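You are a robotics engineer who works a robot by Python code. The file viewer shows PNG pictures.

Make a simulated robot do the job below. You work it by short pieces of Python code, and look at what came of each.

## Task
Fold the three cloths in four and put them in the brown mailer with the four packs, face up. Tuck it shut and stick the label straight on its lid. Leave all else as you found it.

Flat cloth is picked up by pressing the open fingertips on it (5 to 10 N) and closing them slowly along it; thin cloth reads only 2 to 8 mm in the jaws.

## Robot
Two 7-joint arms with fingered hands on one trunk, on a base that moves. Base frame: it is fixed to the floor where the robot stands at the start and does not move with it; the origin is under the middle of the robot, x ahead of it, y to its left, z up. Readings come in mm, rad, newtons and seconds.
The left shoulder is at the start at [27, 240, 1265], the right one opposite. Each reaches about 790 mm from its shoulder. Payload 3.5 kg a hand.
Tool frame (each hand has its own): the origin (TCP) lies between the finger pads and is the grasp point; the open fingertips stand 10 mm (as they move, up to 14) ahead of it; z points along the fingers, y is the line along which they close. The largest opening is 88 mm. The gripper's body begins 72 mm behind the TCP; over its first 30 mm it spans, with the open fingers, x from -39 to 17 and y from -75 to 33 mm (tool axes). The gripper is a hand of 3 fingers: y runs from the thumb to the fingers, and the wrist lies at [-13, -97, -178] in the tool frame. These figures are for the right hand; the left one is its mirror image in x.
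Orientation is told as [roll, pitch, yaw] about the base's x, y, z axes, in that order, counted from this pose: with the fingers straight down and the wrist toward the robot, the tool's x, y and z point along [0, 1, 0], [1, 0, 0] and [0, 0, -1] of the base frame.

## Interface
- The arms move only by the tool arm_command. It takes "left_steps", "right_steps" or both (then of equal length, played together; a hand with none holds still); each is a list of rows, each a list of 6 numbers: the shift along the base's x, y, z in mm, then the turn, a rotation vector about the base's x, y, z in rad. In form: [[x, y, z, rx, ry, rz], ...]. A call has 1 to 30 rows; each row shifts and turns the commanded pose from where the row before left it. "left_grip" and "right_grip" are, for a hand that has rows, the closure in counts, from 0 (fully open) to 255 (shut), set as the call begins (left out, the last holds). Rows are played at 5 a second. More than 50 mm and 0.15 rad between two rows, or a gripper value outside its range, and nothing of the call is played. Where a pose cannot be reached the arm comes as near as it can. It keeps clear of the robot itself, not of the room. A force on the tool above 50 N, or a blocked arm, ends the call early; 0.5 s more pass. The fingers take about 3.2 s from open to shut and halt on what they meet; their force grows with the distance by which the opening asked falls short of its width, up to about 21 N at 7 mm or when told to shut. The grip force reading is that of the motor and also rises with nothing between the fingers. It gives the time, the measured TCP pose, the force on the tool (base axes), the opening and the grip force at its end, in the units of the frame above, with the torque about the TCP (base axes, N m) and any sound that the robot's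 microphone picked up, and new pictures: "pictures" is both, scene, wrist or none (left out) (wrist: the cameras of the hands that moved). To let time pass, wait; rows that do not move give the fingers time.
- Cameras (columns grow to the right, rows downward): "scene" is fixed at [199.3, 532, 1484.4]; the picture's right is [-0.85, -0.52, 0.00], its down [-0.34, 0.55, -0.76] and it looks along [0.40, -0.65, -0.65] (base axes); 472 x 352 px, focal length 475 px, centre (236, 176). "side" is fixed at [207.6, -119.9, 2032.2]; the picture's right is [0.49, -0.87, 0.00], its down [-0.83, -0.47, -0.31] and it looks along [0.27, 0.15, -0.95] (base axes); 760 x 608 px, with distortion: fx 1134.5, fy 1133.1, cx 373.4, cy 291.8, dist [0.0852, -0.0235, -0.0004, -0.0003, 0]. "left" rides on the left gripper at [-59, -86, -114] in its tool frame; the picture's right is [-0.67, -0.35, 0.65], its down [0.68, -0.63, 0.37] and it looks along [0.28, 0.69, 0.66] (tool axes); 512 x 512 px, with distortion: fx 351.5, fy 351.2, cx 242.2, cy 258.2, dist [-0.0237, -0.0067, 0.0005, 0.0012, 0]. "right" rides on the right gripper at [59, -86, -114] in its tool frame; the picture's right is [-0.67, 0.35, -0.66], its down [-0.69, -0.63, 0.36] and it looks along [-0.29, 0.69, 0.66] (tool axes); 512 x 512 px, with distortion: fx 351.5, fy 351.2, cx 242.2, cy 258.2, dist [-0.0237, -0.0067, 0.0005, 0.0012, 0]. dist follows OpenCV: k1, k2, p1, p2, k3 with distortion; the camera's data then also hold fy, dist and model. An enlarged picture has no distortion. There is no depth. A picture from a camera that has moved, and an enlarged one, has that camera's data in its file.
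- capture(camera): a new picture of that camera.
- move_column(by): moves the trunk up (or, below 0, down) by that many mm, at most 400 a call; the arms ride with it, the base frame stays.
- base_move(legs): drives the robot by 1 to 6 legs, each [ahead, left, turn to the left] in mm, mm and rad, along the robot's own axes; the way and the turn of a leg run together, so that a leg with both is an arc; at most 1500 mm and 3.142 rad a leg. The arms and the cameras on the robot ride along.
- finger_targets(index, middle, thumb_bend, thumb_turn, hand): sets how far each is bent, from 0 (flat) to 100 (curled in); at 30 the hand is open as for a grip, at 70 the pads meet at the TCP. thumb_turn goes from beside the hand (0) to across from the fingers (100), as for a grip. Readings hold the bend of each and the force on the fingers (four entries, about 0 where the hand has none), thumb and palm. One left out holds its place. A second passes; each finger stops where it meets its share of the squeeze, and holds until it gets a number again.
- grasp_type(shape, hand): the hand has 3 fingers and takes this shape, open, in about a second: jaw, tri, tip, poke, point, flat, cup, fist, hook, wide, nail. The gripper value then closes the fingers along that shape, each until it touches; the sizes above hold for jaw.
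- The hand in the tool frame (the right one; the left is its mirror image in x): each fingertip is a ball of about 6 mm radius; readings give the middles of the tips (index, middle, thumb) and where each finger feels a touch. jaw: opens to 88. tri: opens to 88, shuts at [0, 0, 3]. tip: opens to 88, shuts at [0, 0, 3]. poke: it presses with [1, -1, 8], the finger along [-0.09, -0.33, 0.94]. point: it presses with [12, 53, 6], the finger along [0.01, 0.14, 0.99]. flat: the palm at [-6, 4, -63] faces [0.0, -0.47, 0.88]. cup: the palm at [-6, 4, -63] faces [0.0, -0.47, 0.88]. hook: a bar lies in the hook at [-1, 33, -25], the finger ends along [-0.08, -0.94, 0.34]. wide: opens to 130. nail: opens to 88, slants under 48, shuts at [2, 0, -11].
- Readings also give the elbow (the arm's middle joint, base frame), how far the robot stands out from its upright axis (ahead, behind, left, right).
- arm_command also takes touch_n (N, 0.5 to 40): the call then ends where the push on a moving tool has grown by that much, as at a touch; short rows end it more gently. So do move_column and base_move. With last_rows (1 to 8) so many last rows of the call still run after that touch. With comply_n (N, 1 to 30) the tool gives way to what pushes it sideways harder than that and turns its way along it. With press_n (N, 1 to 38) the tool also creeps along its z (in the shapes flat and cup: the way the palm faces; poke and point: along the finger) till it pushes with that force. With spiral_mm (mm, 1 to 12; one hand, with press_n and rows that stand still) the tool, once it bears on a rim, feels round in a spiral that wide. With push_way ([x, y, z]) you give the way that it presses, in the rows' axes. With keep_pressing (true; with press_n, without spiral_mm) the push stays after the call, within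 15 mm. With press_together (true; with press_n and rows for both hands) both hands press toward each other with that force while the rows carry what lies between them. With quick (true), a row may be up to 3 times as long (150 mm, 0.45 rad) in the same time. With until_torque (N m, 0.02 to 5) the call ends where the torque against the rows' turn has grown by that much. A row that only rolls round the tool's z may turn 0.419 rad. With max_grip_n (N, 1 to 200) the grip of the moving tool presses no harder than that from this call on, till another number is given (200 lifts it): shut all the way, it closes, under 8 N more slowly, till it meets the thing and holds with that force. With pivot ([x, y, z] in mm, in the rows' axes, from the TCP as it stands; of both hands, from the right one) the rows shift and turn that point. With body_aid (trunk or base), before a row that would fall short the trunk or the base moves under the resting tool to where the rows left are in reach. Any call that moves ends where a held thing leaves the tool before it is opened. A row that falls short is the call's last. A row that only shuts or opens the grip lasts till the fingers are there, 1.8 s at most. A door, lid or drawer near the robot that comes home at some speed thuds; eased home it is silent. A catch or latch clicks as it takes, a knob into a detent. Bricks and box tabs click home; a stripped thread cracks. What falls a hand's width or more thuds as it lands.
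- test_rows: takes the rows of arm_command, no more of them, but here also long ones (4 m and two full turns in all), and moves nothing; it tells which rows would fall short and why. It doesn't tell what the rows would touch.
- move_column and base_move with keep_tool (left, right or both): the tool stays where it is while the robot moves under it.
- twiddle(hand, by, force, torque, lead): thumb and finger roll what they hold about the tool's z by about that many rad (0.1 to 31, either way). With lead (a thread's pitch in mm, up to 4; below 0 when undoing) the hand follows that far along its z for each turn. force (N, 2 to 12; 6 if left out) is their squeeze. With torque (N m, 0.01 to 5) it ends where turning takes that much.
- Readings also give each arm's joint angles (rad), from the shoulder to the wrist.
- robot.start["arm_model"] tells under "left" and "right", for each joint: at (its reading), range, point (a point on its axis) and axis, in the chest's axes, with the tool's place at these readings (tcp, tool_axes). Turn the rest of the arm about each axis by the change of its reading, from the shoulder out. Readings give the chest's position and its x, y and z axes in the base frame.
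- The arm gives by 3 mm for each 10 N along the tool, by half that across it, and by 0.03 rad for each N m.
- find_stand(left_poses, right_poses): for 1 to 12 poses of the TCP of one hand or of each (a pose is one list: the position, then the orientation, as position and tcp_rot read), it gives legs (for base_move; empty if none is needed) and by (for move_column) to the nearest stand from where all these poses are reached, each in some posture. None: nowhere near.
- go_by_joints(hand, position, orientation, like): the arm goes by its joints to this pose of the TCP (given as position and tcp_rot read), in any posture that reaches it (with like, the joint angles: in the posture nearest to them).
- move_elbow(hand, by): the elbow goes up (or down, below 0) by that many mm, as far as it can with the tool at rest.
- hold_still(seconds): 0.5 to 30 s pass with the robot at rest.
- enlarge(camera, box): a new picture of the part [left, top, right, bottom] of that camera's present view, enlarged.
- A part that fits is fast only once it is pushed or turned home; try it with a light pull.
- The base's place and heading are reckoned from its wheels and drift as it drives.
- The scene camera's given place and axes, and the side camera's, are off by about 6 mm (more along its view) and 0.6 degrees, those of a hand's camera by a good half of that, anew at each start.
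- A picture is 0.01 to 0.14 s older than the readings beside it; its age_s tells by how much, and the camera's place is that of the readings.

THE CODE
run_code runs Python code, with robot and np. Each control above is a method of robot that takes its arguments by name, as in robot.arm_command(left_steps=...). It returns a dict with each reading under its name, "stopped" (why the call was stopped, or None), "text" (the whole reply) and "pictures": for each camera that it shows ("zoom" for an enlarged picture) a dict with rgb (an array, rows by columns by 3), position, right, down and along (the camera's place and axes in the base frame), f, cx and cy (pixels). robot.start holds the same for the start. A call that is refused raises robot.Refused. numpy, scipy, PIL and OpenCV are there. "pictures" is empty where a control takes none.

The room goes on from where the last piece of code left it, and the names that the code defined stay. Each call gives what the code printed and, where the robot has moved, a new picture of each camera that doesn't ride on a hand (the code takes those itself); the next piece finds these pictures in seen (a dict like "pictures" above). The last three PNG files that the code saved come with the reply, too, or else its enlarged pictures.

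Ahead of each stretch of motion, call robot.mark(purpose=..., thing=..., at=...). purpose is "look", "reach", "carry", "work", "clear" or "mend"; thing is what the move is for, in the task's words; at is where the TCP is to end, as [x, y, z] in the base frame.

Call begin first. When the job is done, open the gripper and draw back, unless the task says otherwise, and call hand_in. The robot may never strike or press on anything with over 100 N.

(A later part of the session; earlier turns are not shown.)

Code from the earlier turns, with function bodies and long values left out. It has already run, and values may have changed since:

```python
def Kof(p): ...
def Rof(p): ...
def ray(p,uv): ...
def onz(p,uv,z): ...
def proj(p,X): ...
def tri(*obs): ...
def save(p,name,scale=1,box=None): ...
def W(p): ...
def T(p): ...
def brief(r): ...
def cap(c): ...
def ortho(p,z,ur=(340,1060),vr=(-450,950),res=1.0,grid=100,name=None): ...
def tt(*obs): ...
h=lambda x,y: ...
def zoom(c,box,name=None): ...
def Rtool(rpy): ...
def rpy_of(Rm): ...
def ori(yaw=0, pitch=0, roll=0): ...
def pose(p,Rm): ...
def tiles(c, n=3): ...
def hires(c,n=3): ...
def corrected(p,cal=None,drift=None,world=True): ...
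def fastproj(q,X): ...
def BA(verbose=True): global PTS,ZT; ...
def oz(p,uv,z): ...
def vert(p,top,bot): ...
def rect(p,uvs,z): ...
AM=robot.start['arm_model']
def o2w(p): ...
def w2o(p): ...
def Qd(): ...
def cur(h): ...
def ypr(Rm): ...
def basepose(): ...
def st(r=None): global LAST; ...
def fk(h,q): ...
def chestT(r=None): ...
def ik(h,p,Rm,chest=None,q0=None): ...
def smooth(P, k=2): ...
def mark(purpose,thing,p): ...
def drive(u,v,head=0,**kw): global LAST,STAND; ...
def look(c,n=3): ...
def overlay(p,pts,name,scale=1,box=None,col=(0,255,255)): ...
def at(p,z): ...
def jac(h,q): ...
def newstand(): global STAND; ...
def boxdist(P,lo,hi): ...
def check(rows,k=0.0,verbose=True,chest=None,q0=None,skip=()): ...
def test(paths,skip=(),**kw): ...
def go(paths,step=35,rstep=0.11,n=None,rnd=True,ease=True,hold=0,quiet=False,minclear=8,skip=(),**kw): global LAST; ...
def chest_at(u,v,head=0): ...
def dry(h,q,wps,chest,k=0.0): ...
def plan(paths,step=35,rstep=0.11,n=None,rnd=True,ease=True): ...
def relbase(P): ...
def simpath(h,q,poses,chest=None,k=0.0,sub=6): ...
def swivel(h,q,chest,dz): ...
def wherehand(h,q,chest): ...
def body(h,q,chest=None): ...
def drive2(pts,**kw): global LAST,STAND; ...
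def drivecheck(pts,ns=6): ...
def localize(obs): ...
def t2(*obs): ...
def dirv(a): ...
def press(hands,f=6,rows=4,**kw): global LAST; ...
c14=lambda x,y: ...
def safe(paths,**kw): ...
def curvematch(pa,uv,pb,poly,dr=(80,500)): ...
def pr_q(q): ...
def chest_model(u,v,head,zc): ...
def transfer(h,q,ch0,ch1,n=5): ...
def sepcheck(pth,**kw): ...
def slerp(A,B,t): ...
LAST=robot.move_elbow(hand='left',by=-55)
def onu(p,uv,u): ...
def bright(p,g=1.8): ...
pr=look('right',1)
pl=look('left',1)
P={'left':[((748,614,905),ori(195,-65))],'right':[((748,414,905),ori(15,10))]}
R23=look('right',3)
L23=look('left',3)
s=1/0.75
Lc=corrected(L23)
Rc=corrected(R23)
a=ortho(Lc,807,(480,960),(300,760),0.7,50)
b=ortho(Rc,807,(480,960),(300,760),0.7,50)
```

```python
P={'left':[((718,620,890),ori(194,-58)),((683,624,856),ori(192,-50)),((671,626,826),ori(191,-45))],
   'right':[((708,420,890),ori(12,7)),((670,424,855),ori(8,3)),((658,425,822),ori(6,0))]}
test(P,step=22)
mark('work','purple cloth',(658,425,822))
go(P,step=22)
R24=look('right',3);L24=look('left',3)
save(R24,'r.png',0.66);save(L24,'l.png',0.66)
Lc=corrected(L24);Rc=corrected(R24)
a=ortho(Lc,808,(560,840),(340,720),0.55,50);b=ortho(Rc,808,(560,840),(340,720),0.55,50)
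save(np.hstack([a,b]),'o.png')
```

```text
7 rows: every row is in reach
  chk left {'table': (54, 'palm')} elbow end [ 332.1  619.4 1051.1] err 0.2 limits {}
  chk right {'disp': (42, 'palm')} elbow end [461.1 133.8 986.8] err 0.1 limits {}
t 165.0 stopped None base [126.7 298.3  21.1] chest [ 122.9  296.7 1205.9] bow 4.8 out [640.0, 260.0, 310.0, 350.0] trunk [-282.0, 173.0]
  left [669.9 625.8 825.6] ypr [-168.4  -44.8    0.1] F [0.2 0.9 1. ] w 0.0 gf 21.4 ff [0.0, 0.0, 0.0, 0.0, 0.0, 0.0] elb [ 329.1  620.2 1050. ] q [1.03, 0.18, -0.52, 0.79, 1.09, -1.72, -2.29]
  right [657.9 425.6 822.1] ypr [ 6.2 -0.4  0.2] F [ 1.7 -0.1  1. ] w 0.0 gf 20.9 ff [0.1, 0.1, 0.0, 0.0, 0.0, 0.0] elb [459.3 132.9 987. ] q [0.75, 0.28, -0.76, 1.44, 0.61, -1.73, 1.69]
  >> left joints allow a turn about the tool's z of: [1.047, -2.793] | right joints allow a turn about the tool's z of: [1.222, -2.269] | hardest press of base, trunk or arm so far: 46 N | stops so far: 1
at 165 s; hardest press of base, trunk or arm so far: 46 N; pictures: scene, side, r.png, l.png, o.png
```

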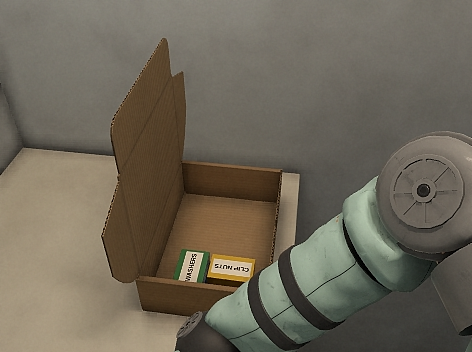

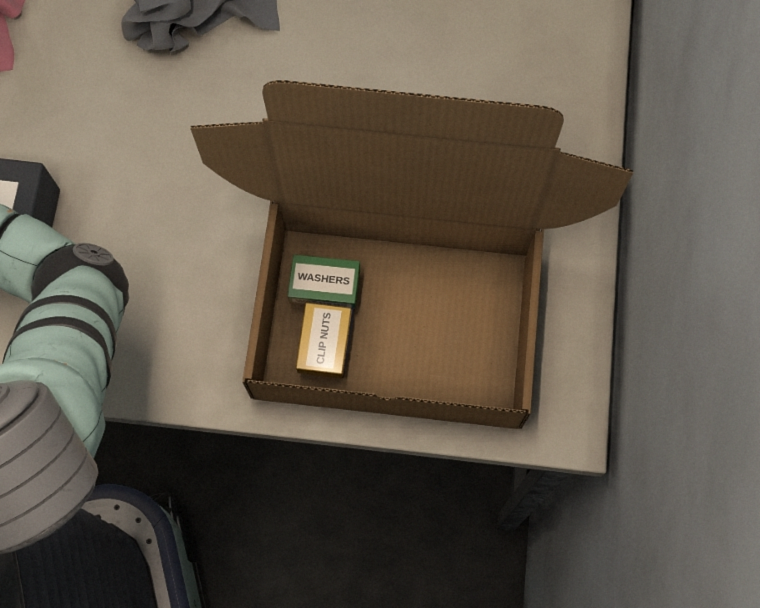

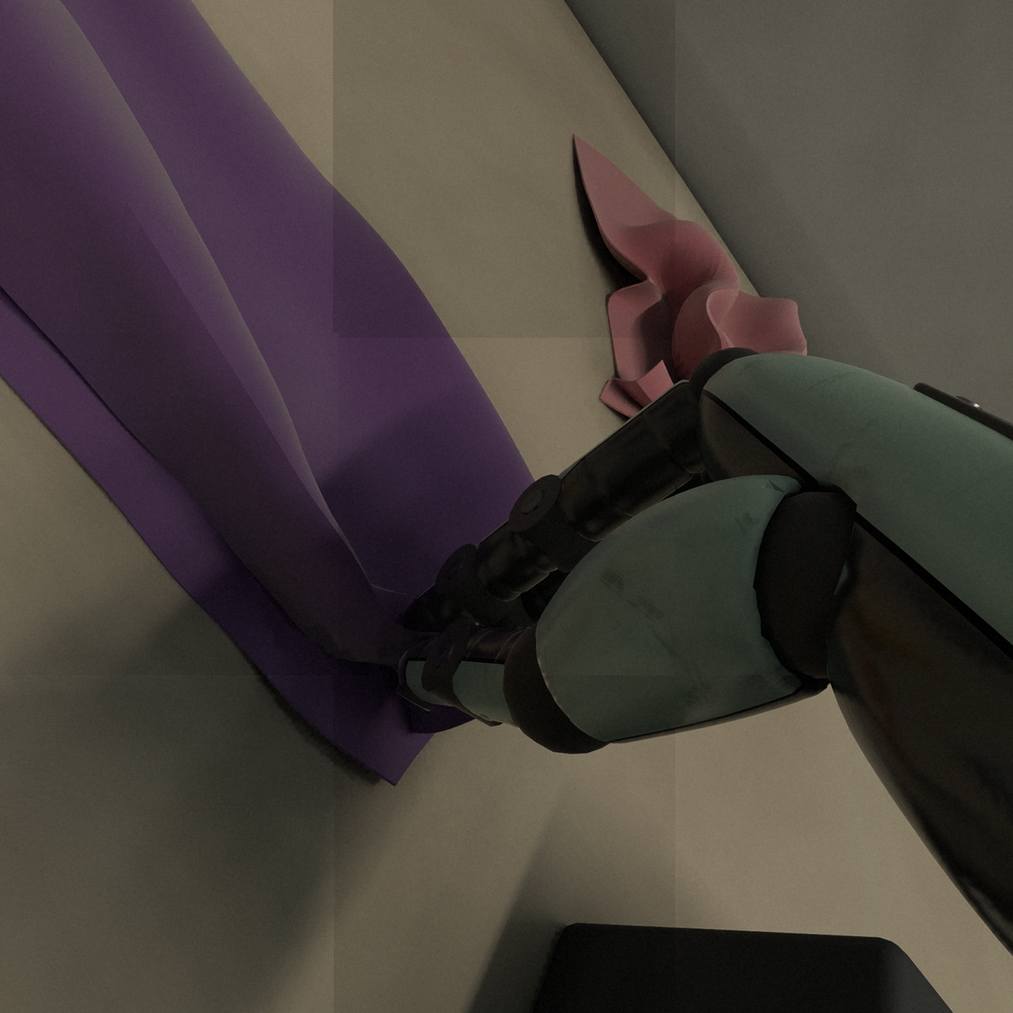

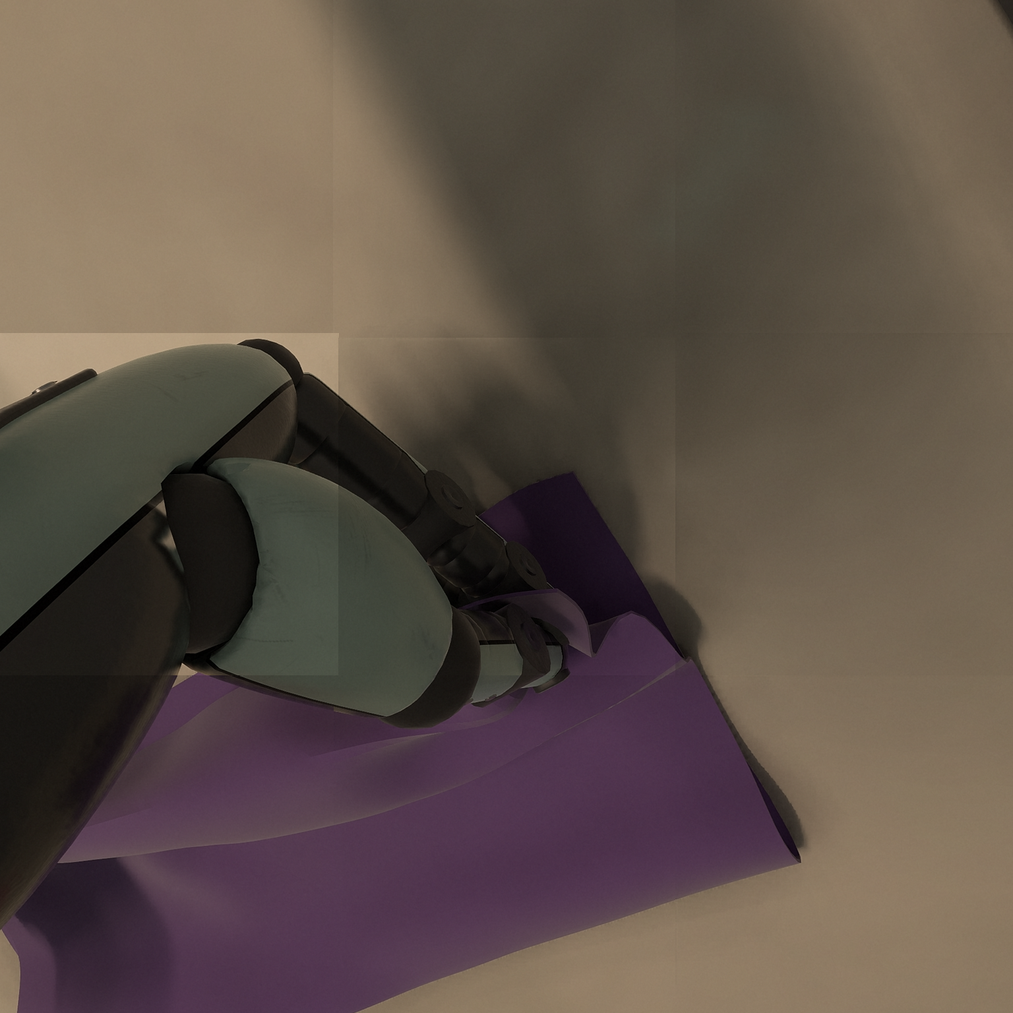

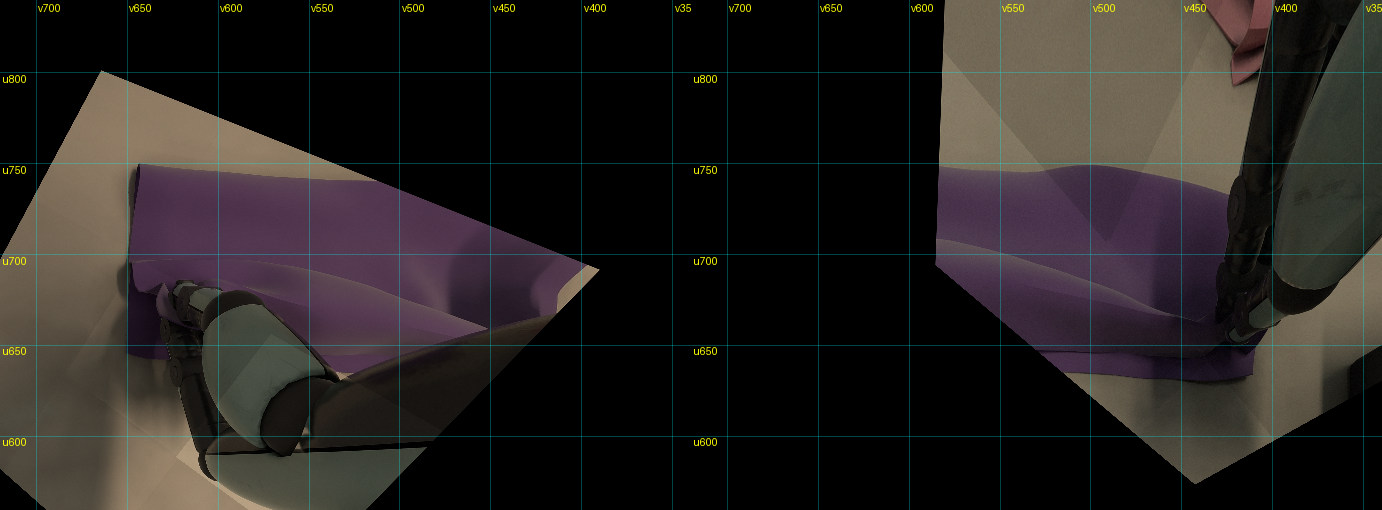

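```python
P1={'left':[((705,622,870),ori(193,-52)),((745,619,896),ori(195,-60)),((773,617,897),ori(195,-63))],
   'right':[((690,422,862),ori(9,3)),((730,419,885),ori(12,8)),((760,417,885),ori(12,10))]}
test(P1,step=25)
```

```text
7 rows: left hand would fall short: row 7 (row 7: the arm is stretched; short by 8.0 mm and 0.017 rad; the last pose is in reach with the trunk moved by -100.0 mm; with body_aid the robot looks for a place from which the rows are in reach)
left fingertips at the last pose, as now bent (base frame): [[460.0, 873.0, 897.0], [471.0, 862.0, 897.0], [466.0, 868.0, 900.0]]
right fingertips at the last pose, as now bent (base frame): [[526.0, 683.0, 882.0], [533.0, 671.0, 881.0], [522.0, 674.0, 881.0]]
  chk left {} elbow end [ 384.1  555.6 1140.5] err 5.1 limits {}
  chk right {'disp': (47, 'palm')} elbow end [ 505.7  124.1 1035.7] err 0.1 limits {}
at 165 s; hardest press of base, trunk or arm so far: 46 N; pictures: scene, side
```

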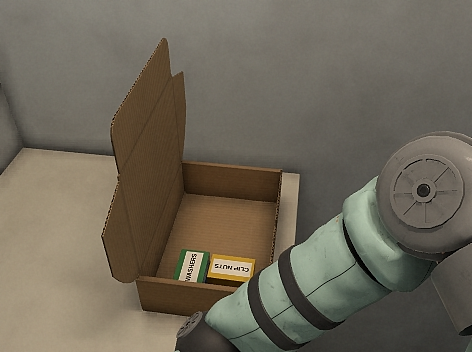

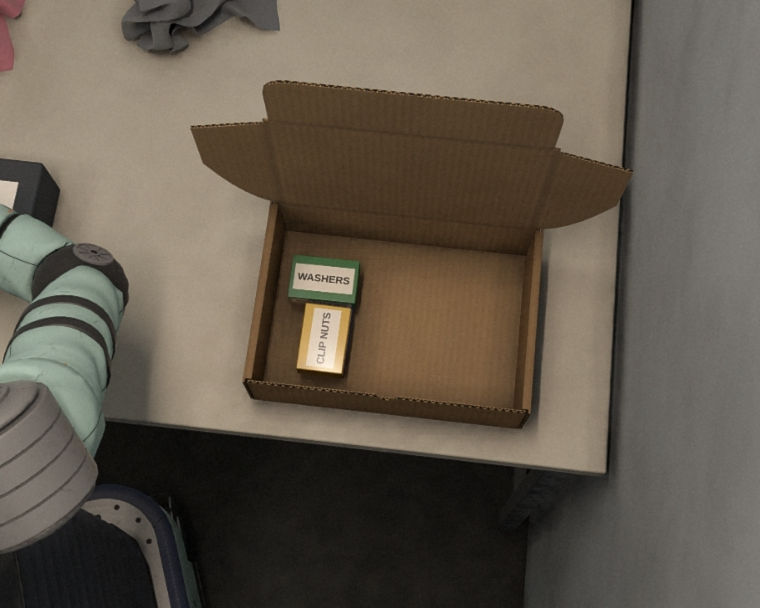

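```python
P1={'left':[((705,622,868),ori(193,-56)),((745,619,893),ori(195,-70)),((772,617,894),ori(195,-80))],
   'right':[((690,422,862),ori(9,3)),((730,419,884),ori(12,8)),((760,417,883),ori(12,10))]}
test(P1,step=25)
```

```text
7 rows: every row is in reach
  chk left {} elbow end [ 341.4  607.9 1060.7] err 0.2 limits {}
  chk right {'disp': (47, 'palm')} elbow end [ 505.3  124.2 1035.2] err 0.1 limits {}
  chk arms 42 ('fore', 'cam')
at 165 s; hardest press of base, trunk or arm so far: 46 N; pictures: scene, side
```

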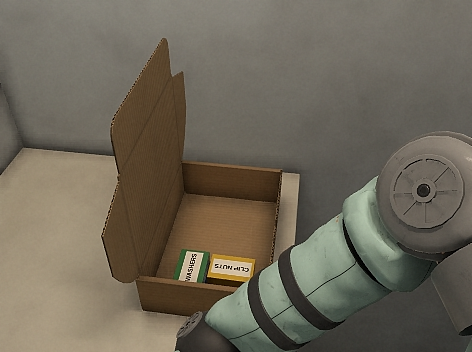

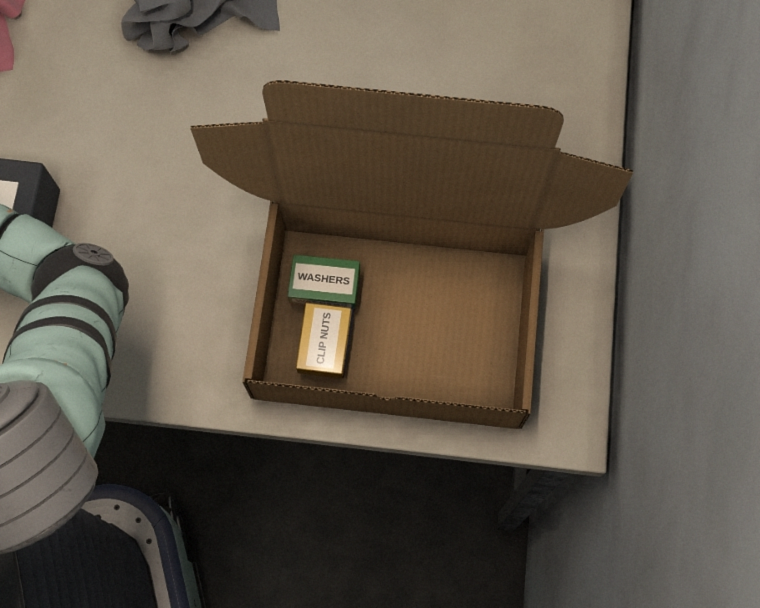

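```python
mark('mend','purple cloth',(760,417,883))
go(P1,step=25,quiet=True)
L25=look('left',1);R25=look('right',1)
Lc=corrected(L25);Rc=corrected(R25)
a=ortho(Lc,807,(560,840),(340,720),0.55,50);b=ortho(Rc,807,(560,840),(340,720),0.55,50)
save(np.hstack([a,b]),'o.png');save(L25,'l.png',1.5);save(R25,'r.png',1.5);st()
```

```text
t 167.1 stopped None base [126.7 298.3  21.1] chest [ 123.5  296.6 1205.9] bow 4.8 out [730.0, 260.0, 300.0, 380.0] trunk [-282.0, 173.0]
  left [773.3 616.5 894.3] ypr [-166.2  -80.    -1. ] F [-1.6  1.8 -0.3] w 0.0 gf 20.4 ff [0.1, 0.0, 0.0, 0.0, 0.0, 0.0] elb [ 338.6  609.7 1060. ] q [1.09, 0.15, -0.68, 0.77, 0.58, -1.02, -2.21]
  right [760.3 417.  883.2] ypr [12.1 10.3 -0.1] F [ 0.6 -0.4 -1.9] w 0.0 gf 20.7 ff [0.0, 0.0, 0.1, 0.1, 0.0, 0.0] elb [ 503.5  121.8 1035. ] q [0.92, 0.41, -0.76, 1.32, 0.56, -1.43, 1.47]
  >> left joints allow a turn about the tool's z of: [0.524, -1.571] | right joints allow a turn about the tool's z of: [1.222, -1.745] | hardest press of base, trunk or arm so far: 46 N | stops so far: 1
at 167 s; hardest press of base, trunk or arm so far: 46 N; pictures: scene, side, o.png, l.png, r.png
```

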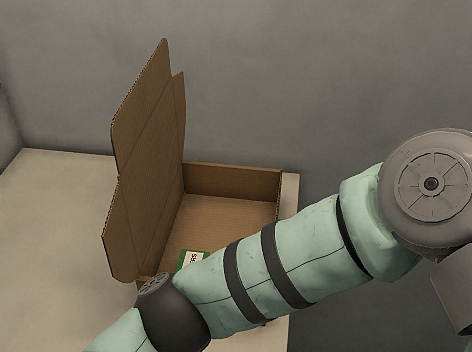

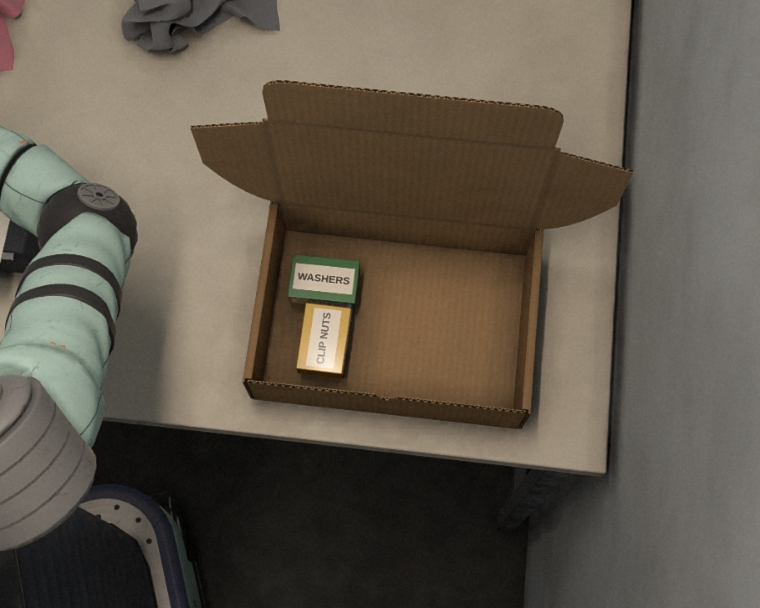

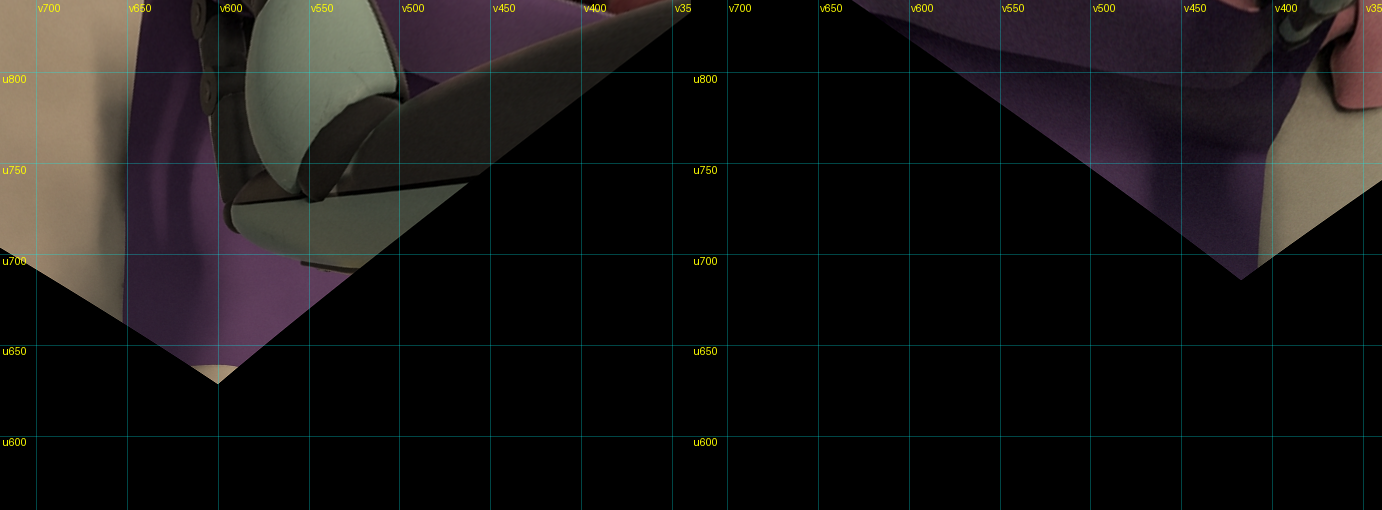

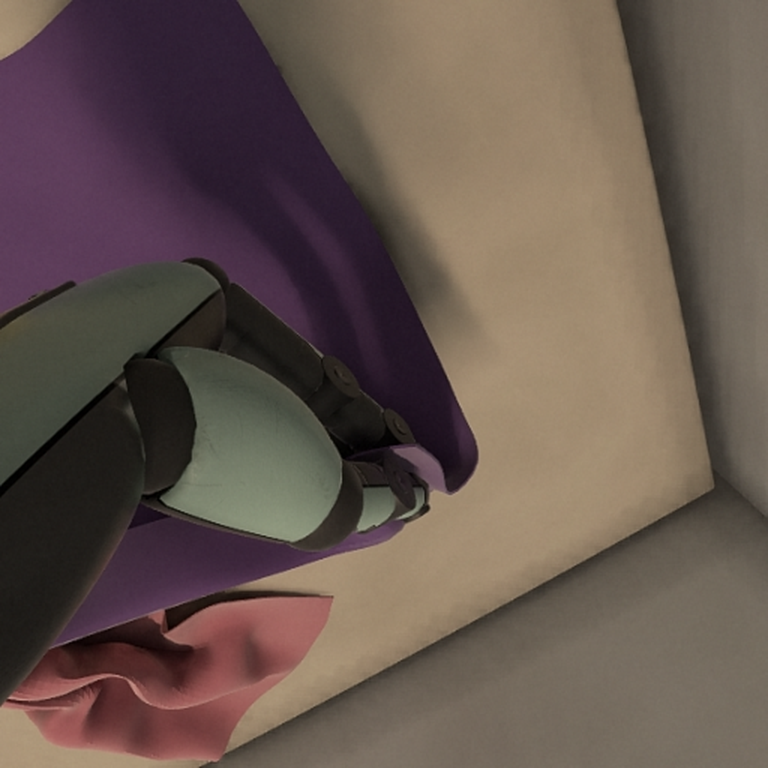

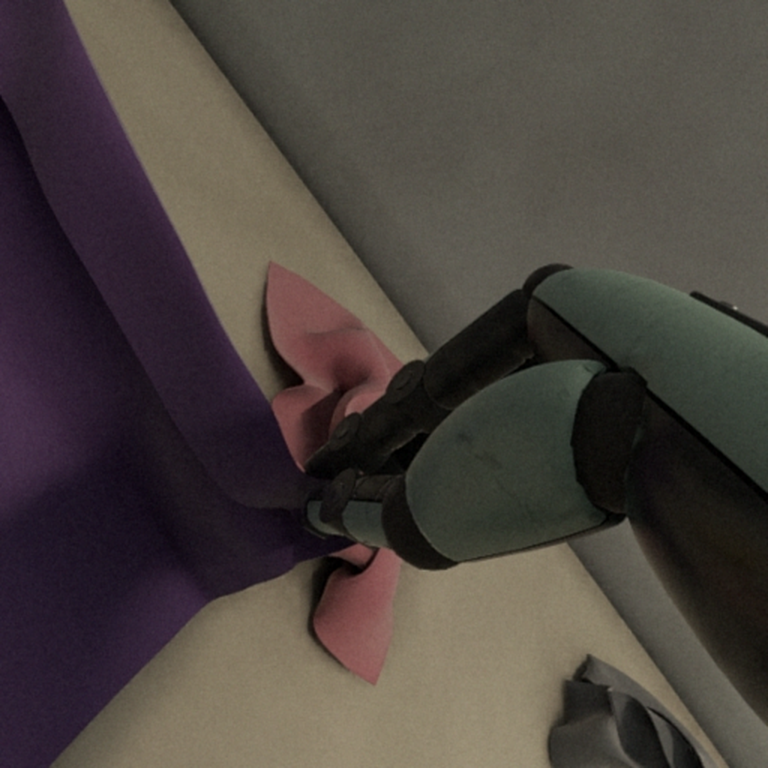

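```python
P2={'left':[((738,620,890),ori(194,-66)),((698,624,860),ori(192,-52)),((673,626,827),ori(191,-45))],
   'right':[((727,420,876),ori(10,7)),((695,423,852),ori(7,3)),((676,425,820),ori(4,0))]}
mark('work','purple cloth',(676,425,820))
go(P2,step=22)
R26=look('right',3);L26=look('left',3)
save(R26,'r.png',0.66);save(L26,'l.png',0.66)
Lc=corrected(L26);Rc=corrected(R26)
a=ortho(Lc,808,(560,840),(340,720),0.55,50);b=ortho(Rc,808,(560,840),(340,720),0.55,50)
save(np.hstack([a,b]),'o.png')
```

```text
t 169.1 stopped None base [126.7 298.3  21.1] chest [ 122.4  296.7 1206.4] bow 4.8 out [640.0, 260.0, 310.0, 340.0] trunk [-282.0, 173.0]
  left [672.4 626.7 827.5] ypr [-168.8  -44.9    0.5] F [1.3 1.3 0.4] w 0.0 gf 20.6 ff [0.0, 0.0, 0.1, 0.0, 0.0, 0.1] elb [ 331.2  620.4 1053. ] q [1.04, 0.18, -0.52, 0.78, 1.1, -1.7, -2.31]
  right [675.4 425.2 821. ] ypr [ 3.9 -0.2 -0.1] F [ 1.7 -1.1  1.3] w 0.0 gf 20.9 ff [0.1, 0.1, 0.1, 0.2, 0.0, 0.0] elb [465.1 141.4 994. ] q [0.79, 0.27, -0.75, 1.36, 0.6, -1.7, 1.7]
  >> left joints allow a turn about the tool's z of: [0.873, -2.793] | right joints allow a turn about the tool's z of: [1.222, -2.094] | hardest press of base, trunk or arm so far: 46 N | stops so far: 1
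at 169 s; hardest press of base, trunk or arm so far: 46 N; pictures: scene, side, r.png, l.png, o.png
```

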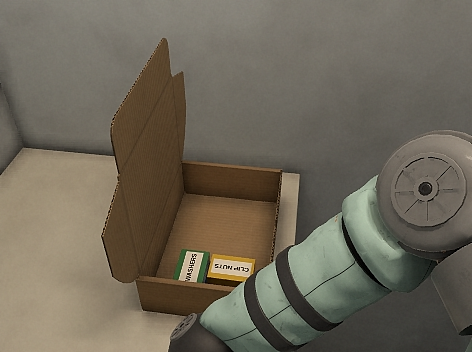

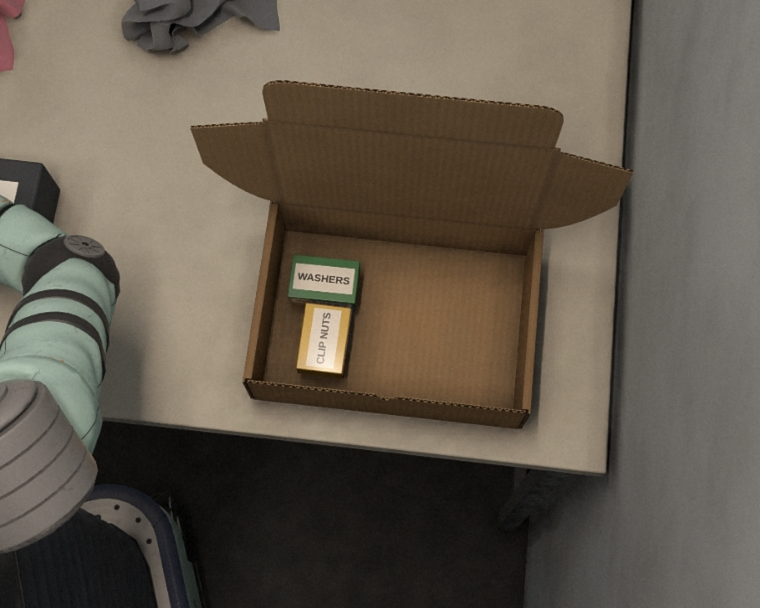

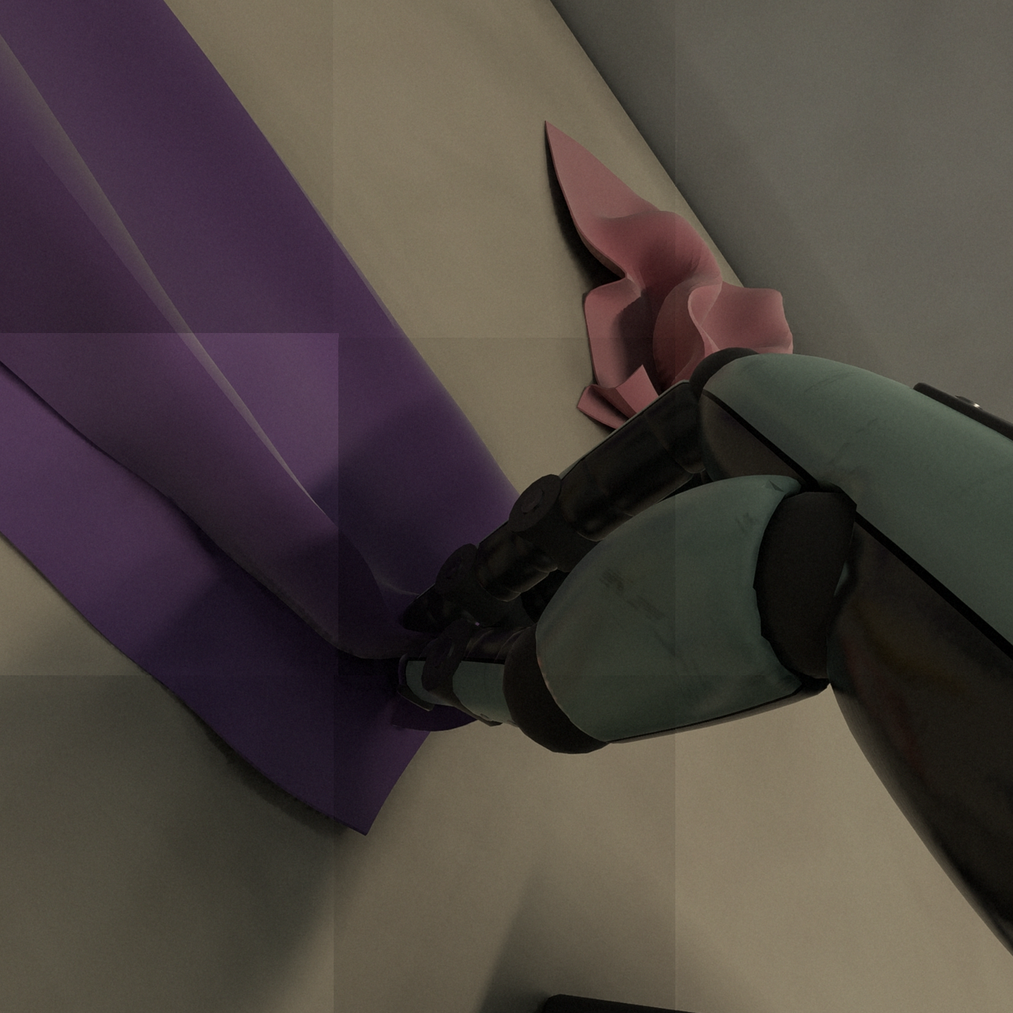

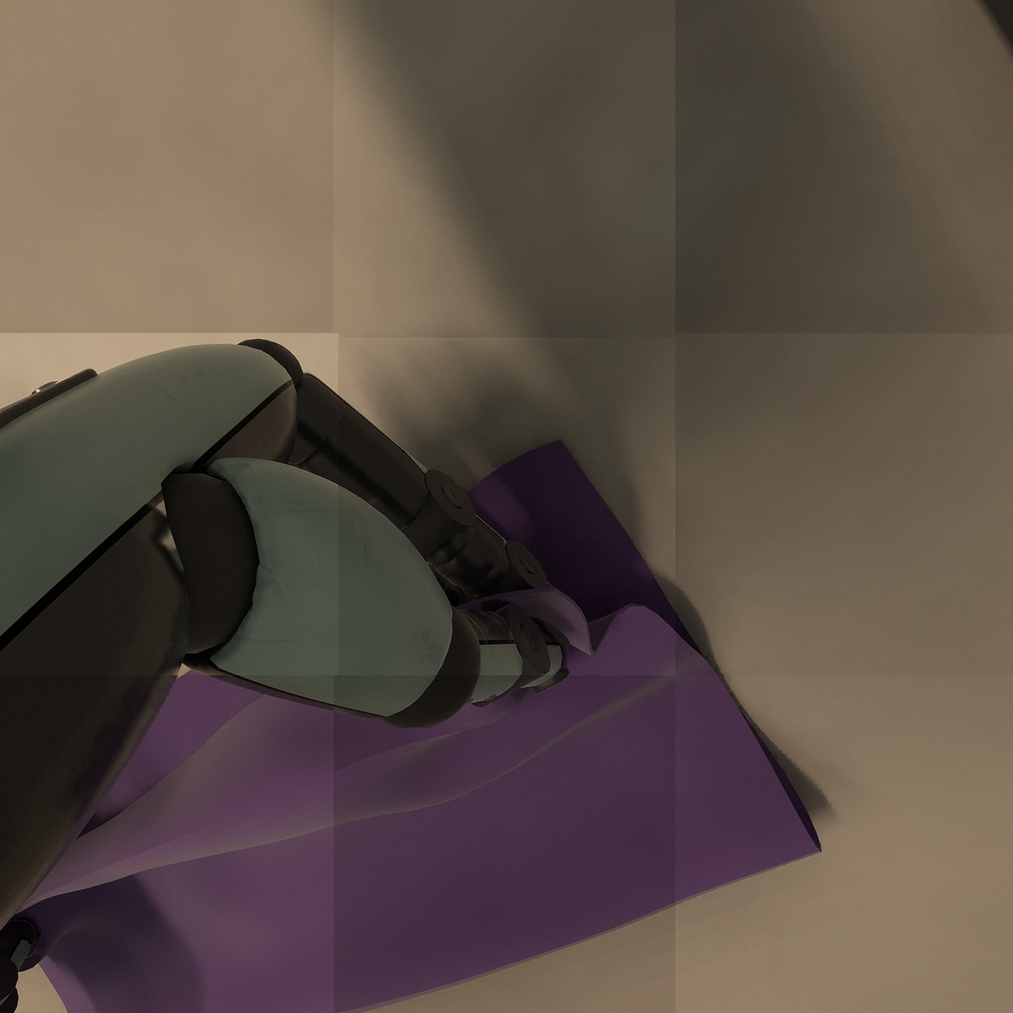

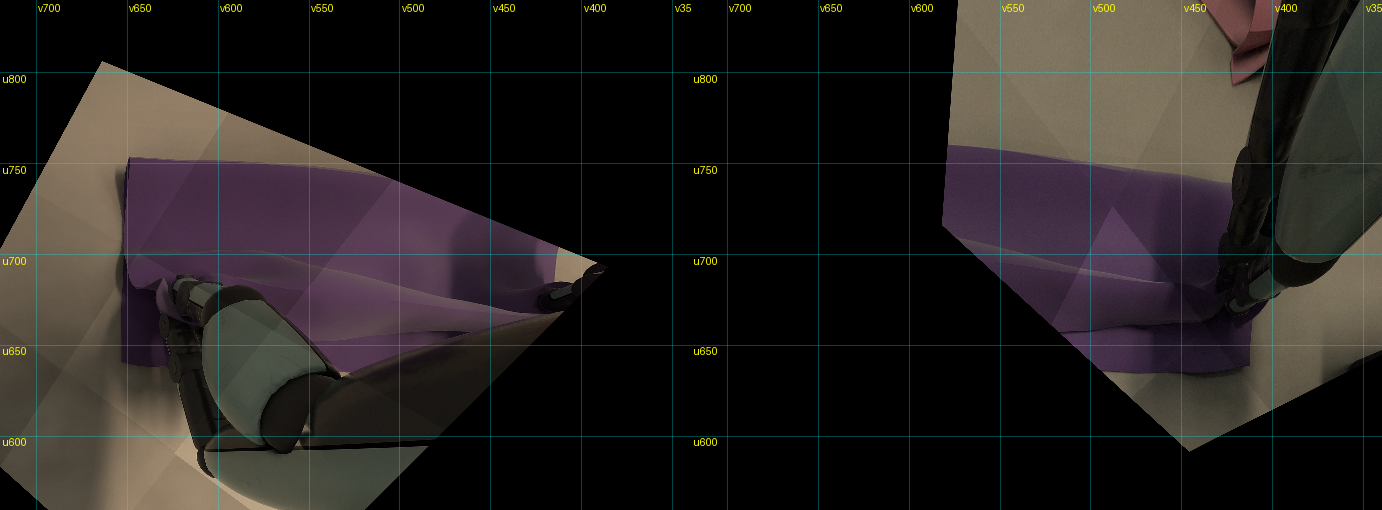

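```python
go({'left':[((660,627,825),ori(191,-45))],'right':[((667,425,817),ori(2,0))]},n=2,quiet=True)
mark('clear','purple cloth',(656,425,816))
go({'left':[((655,627,827),ori(191,-45))],'right':[((655,426,816),ori(2,0))]},n=4,ease=False,left_grip=200,right_grip=142,hold=1)
R27=look('right',1);L27=look('left',1)
save(R27,'r.png',1.8);save(L27,'l.png',1.8)
Lc=corrected(L27);Rc=corrected(R27)
a=ortho(Lc,808,(560,840),(340,720),0.55,50);b=ortho(Rc,808,(560,840),(340,720),0.55,50)
save(np.hstack([a,b]),'o.png')
```

```text
t 171.1 stopped None base [126.7 298.3  21.1] chest [ 123.   296.8 1205.7] bow 4.8 out [640.0, 260.0, 320.0, 340.0] trunk [-282.0, 173.0]
  left [655.  626.8 827.8] ypr [-169.2  -44.9   -0.2] F [ 0.7  1.3 -0.9] w 18.8 gf 0.1 ff [0.1, 0.0, 0.0, 0.0, 0.0, 0.0] elb [ 313.4  632.3 1034. ] q [0.96, 0.21, -0.52, 0.95, 1.12, -1.8, -2.22]
  right [654.6 425.4 816.1] ypr [2.  0.1 0. ] F [ 1.6  0.2 -0.7] w 38.9 gf 0.1 ff [0.0, 0.0, 0.0, 0.0, 0.0, 0.1] elb [454.5 139.3 984. ] q [0.74, 0.25, -0.77, 1.42, 0.58, -1.77, 1.78]
  >> left joints allow a turn about the tool's z of: [0.873, -2.618] | right joints allow a turn about the tool's z of: [1.222, -2.269] | hardest press of base, trunk or arm so far: 46 N | stops so far: 1
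at 171 s; hardest press of base, trunk or arm so far: 46 N; pictures: scene, side, r.png, l.png, o.png
```

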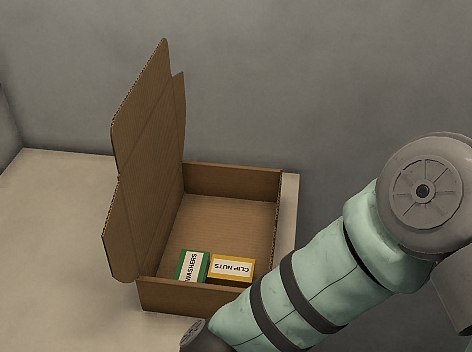

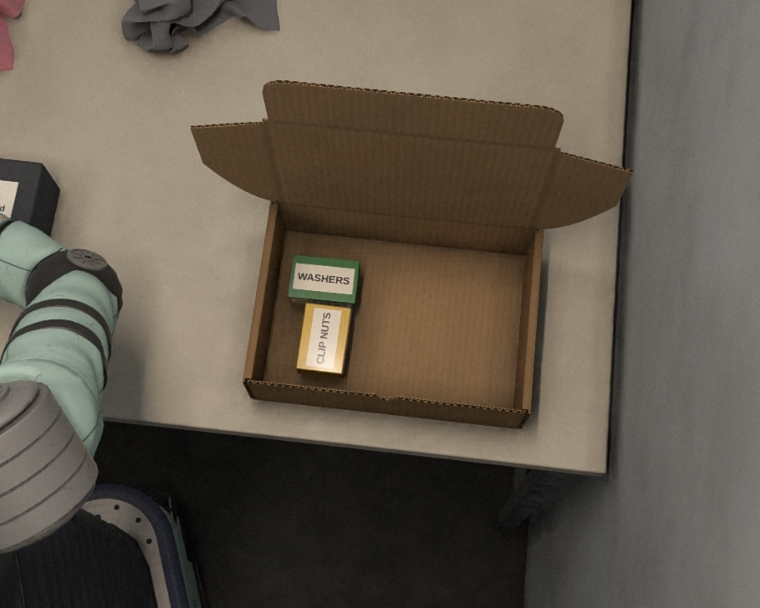

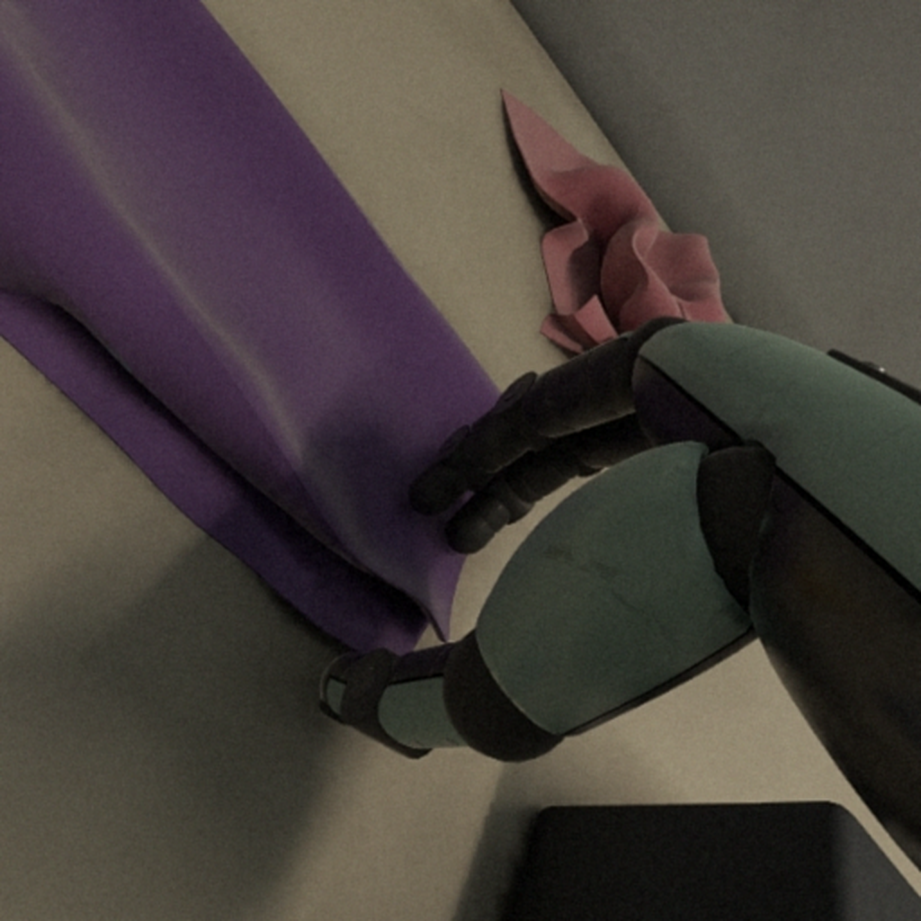

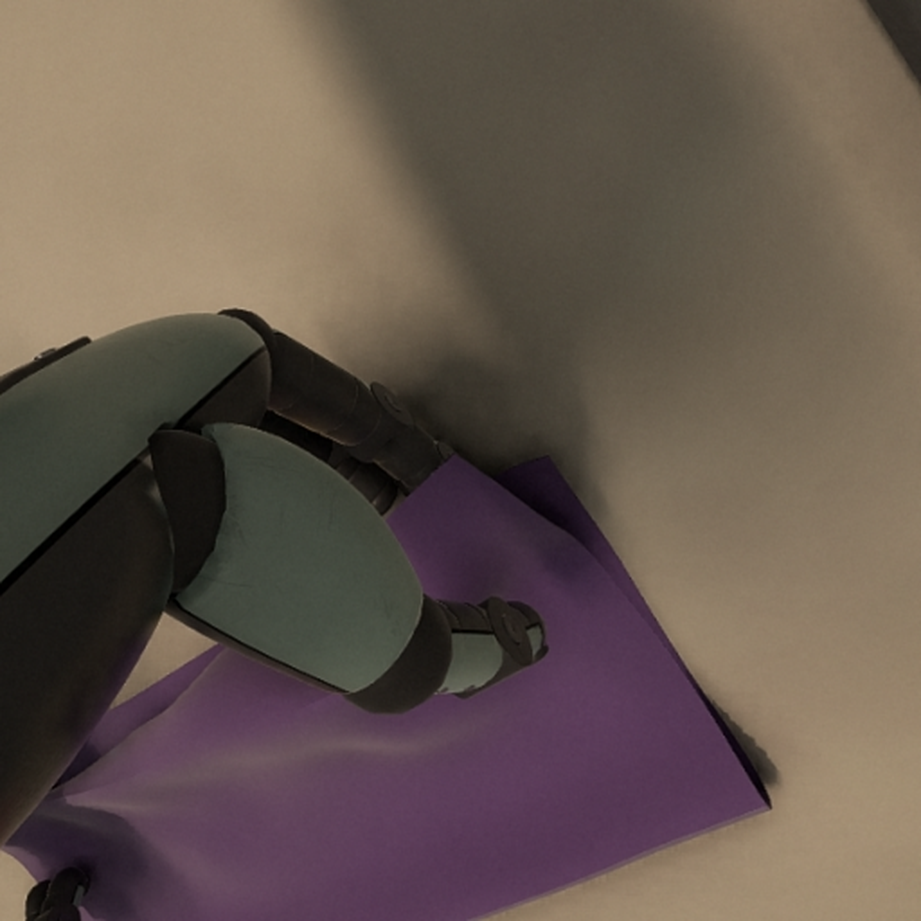

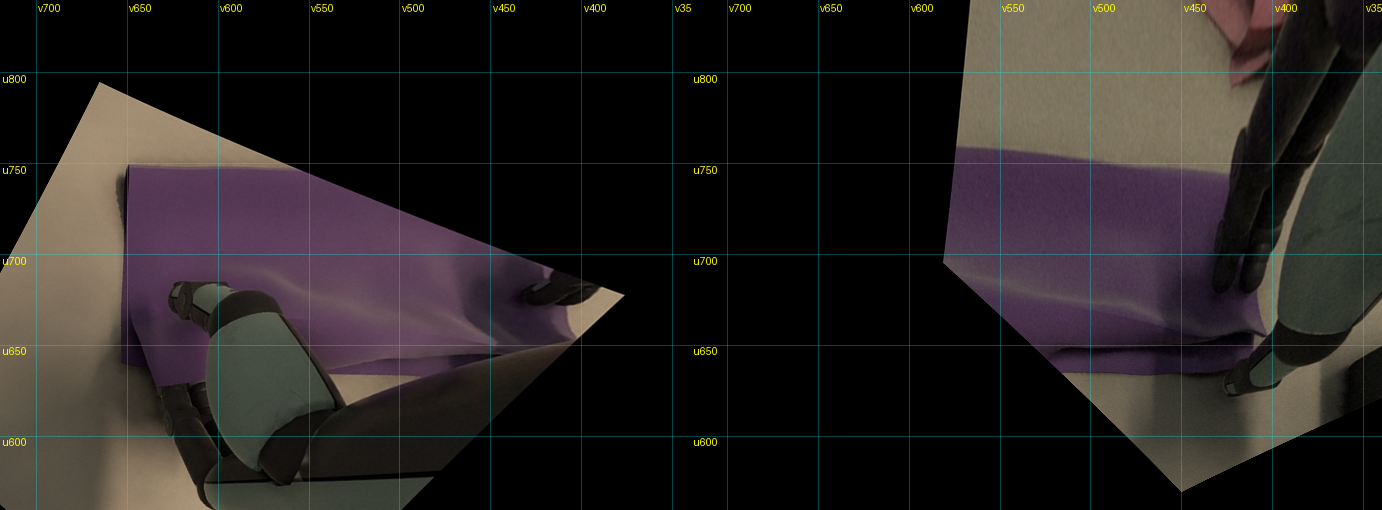

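```python
PA={'left':[((612,627,830),ori(191,-45)),((560,625,880),ori(200,-45)),((500,610,960),ori(215,-40))],
    'right':[((655,426,860),ori(5,0)),((660,450,905),ori(35,0)),((675,500,905),ori(70,0))]}
test(PA)
q=dry('right',LAST['right_joint angles'],PA['right']+[((692,532,815),ori(88,0)),((692,532,960),ori(88,0))],chestT())
for yaw,pt in [(88,-30),(60,-30),(0,-20),(-90,0)]:
    print(yaw,pt)
    dry('right',q,[((560,350,1020),ori((88*2+yaw)/3,0)),((480,50,1030),ori((88+2*yaw)/3,0)),((500,-270,960),ori(yaw,pt)),((500,-150,825),ori(yaw,pt))],chestT())
print(AM['right']['range'])
```

```text
13 rows: every row is in reach
  chk left {'wallL': (-16, 'upper'), 'table': (56, 'palm')} elbow end [ 257.5  732.2 1052.3] err 0.1 limits {}
  chk right {'disp': (51, 'palm')} elbow end [ 519.7  150.9 1063.9] err 0.2 limits {}
  chk arms 57 ('fore', 'cam')
  right {'disp': (46, 'palm')} elbows [[463.0, 138.0, 990.0], [500.0, 116.0, 1027.0], [520.0, 151.0, 1064.0], [482.0, 277.0, 1110.0], [497.0, 288.0, 1184.0]] err 30.6 lim {4: np.float64(0.08)}
88 -30
  right {'wallR': (16, 'fore'), 'lid': (-48, 'fore'), 'wingL': (18, 'fore'), 'wingR': (30, 'cam')} elbows [[532.0, 239.0, 1206.0], [516.0, -66.0, 1243.0], [464.0, -128.0, 1236.0], [520.0, -33.0, 1120.0]] err 324.3 lim {4: np.float64(0.08), 6: np.float64(0.0)}
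60 -30
  right {'table': (-22, 'palm'), 'box': (-24, 'cam'), 'lid': (-48, 'fore'), 'wingL': (39, 'fore'), 'wingR': (27, 'fore')} elbows [[533.0, 237.0, 1206.0], [550.0, 14.0, 1267.0], [480.0, -78.0, 1093.0], [453.0, -96.0, 1073.0]] err 359.4 lim {4: np.float64(0.08)}
0 -20
  right {'table': (-48, 'fore'), 'disp': (10, 'fore'), 'box': (45, 'fore'), 'lid': (56, 'fore'), 'wingL': (16, 'fore')} elbows [[521.0, 257.0, 1201.0], [536.0, 229.0, 1198.0], [397.0, 80.0, 938.0], [457.0, 75.0, 980.0]] err 599.3 lim {4: np.float64(0.08)}
-90 0
  right {'table': (-30, 'palm'), 'disp': (-34, 'fore')} elbows [[493.0, 295.0, 1192.0], [485.0, 301.0, 1179.0], [478.0, 294.0, 1133.0], [452.0, 250.0, 1034.0]] err 766.4 lim {4: np.float64(0.08)}
[[-1.15192, 2.96706], [-0.40143, 2.56563], [-2.56563, 2.56563], [0.03491, 2.51327], [-2.86234, 2.86234], [-2.86234, 2.86234], [-3.00197, 3.00197]]
at 171 s; hardest press of base, trunk or arm so far: 46 N; pictures: scene, side
```

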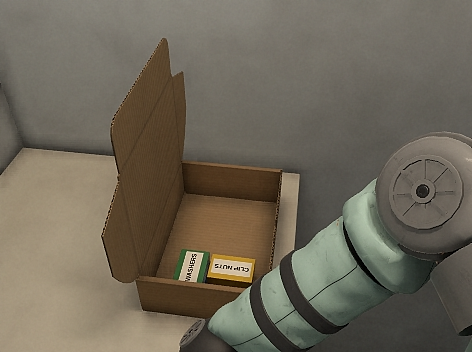

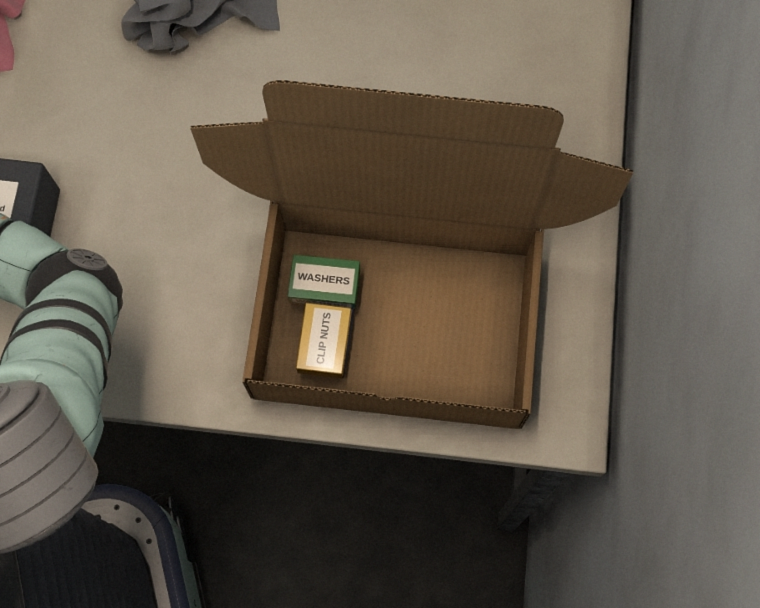

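```python
ql=LAST['left_joint angles'];qr=LAST['right_joint angles']
for wp in [[((615,627,830),ori(191,-45)),((600,627,900),ori(191,-50))],
           [((615,627,830),ori(191,-45)),((590,615,900),ori(180,-60))],
           [((615,627,830),ori(191,-45)),((590,615,930),ori(180,-75))]]:
    dry('left',ql,wp,chestT())
```

```text
  left {'wallL': (47, 'upper'), 'table': (58, 'palm')} elbows [[279.0, 651.0, 1004.0], [264.0, 669.0, 1002.0]] err 0.3 lim {}
  left {'wallL': (31, 'upper'), 'table': (58, 'palm')} elbows [[279.0, 651.0, 1004.0], [224.0, 685.0, 983.0]] err 0.1 lim {}
  left {'wallL': (20, 'upper'), 'table': (58, 'palm')} elbows [[279.0, 651.0, 1004.0], [190.0, 696.0, 972.0]] err 0.1 lim {}
at 171 s; hardest press of base, trunk or arm so far: 46 N; pictures: none, as the robot has not moved
```

```python
PA={'left':[((618,627,829),ori(191,-45)),((606,627,845),ori(191,-46)),((606,625,900),ori(191,-48))],
    'right':[((655,426,850),ori(3,0)),((650,435,885),ori(15,0)),((650,460,915),ori(40,0))]}
mark('clear','purple cloth',(650,460,915))
go(PA,step=30)
R28=look('right',3);L28=look('left',3)
save(R28,'r.png',0.66);save(L28,'l.png',0.66)
Lc=corrected(L28);Rc=corrected(R28)
a=ortho(Lc,808,(560,840),(340,720),0.55,50);b=ortho(Rc,808,(560,840),(340,720),0.55,50)
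save(np.hstack([a,b]),'o.png')
```

```text
t 173.3 stopped None base [126.7 298.3  21.1] chest [ 123.1  296.7 1205.5] bow 4.8 out [600.0, 260.0, 360.0, 370.0] trunk [-282.0, 173.0]
  left [606.1 625.2 900.1] ypr [-168.6  -48.     0.3] F [-1.2  1.1 -0.6] w 18.8 gf 0.1 ff [0.0, 0.0, 0.1, 0.0, 0.1, 0.0] elb [ 273.   662.4 1008. ] q [0.81, 0.31, -0.44, 1.48, 1.34, -2.23, -1.88]
  right [649.8 460.3 914.7] ypr [39.9 -0.1  0.1] F [ 0.4 -0.5 -3.5] w 38.9 gf 0.0 ff [0.0, 0.0, 0.1, 0.1, 0.0, 0.0] elb [ 499.2  119.3 1028. ] q [0.89, 0.41, -0.72, 1.6, 0.96, -1.61, 1.12]
  >> left joints allow a turn about the tool's z of: [3.142, -2.269] | right joints allow a turn about the tool's z of: [1.396, -1.92] | hardest press of base, trunk or arm so far: 46 N | stops so far: 1
at 173 s; hardest press of base, trunk or arm so far: 46 N; pictures: scene, side, r.png, l.png, o.png
```

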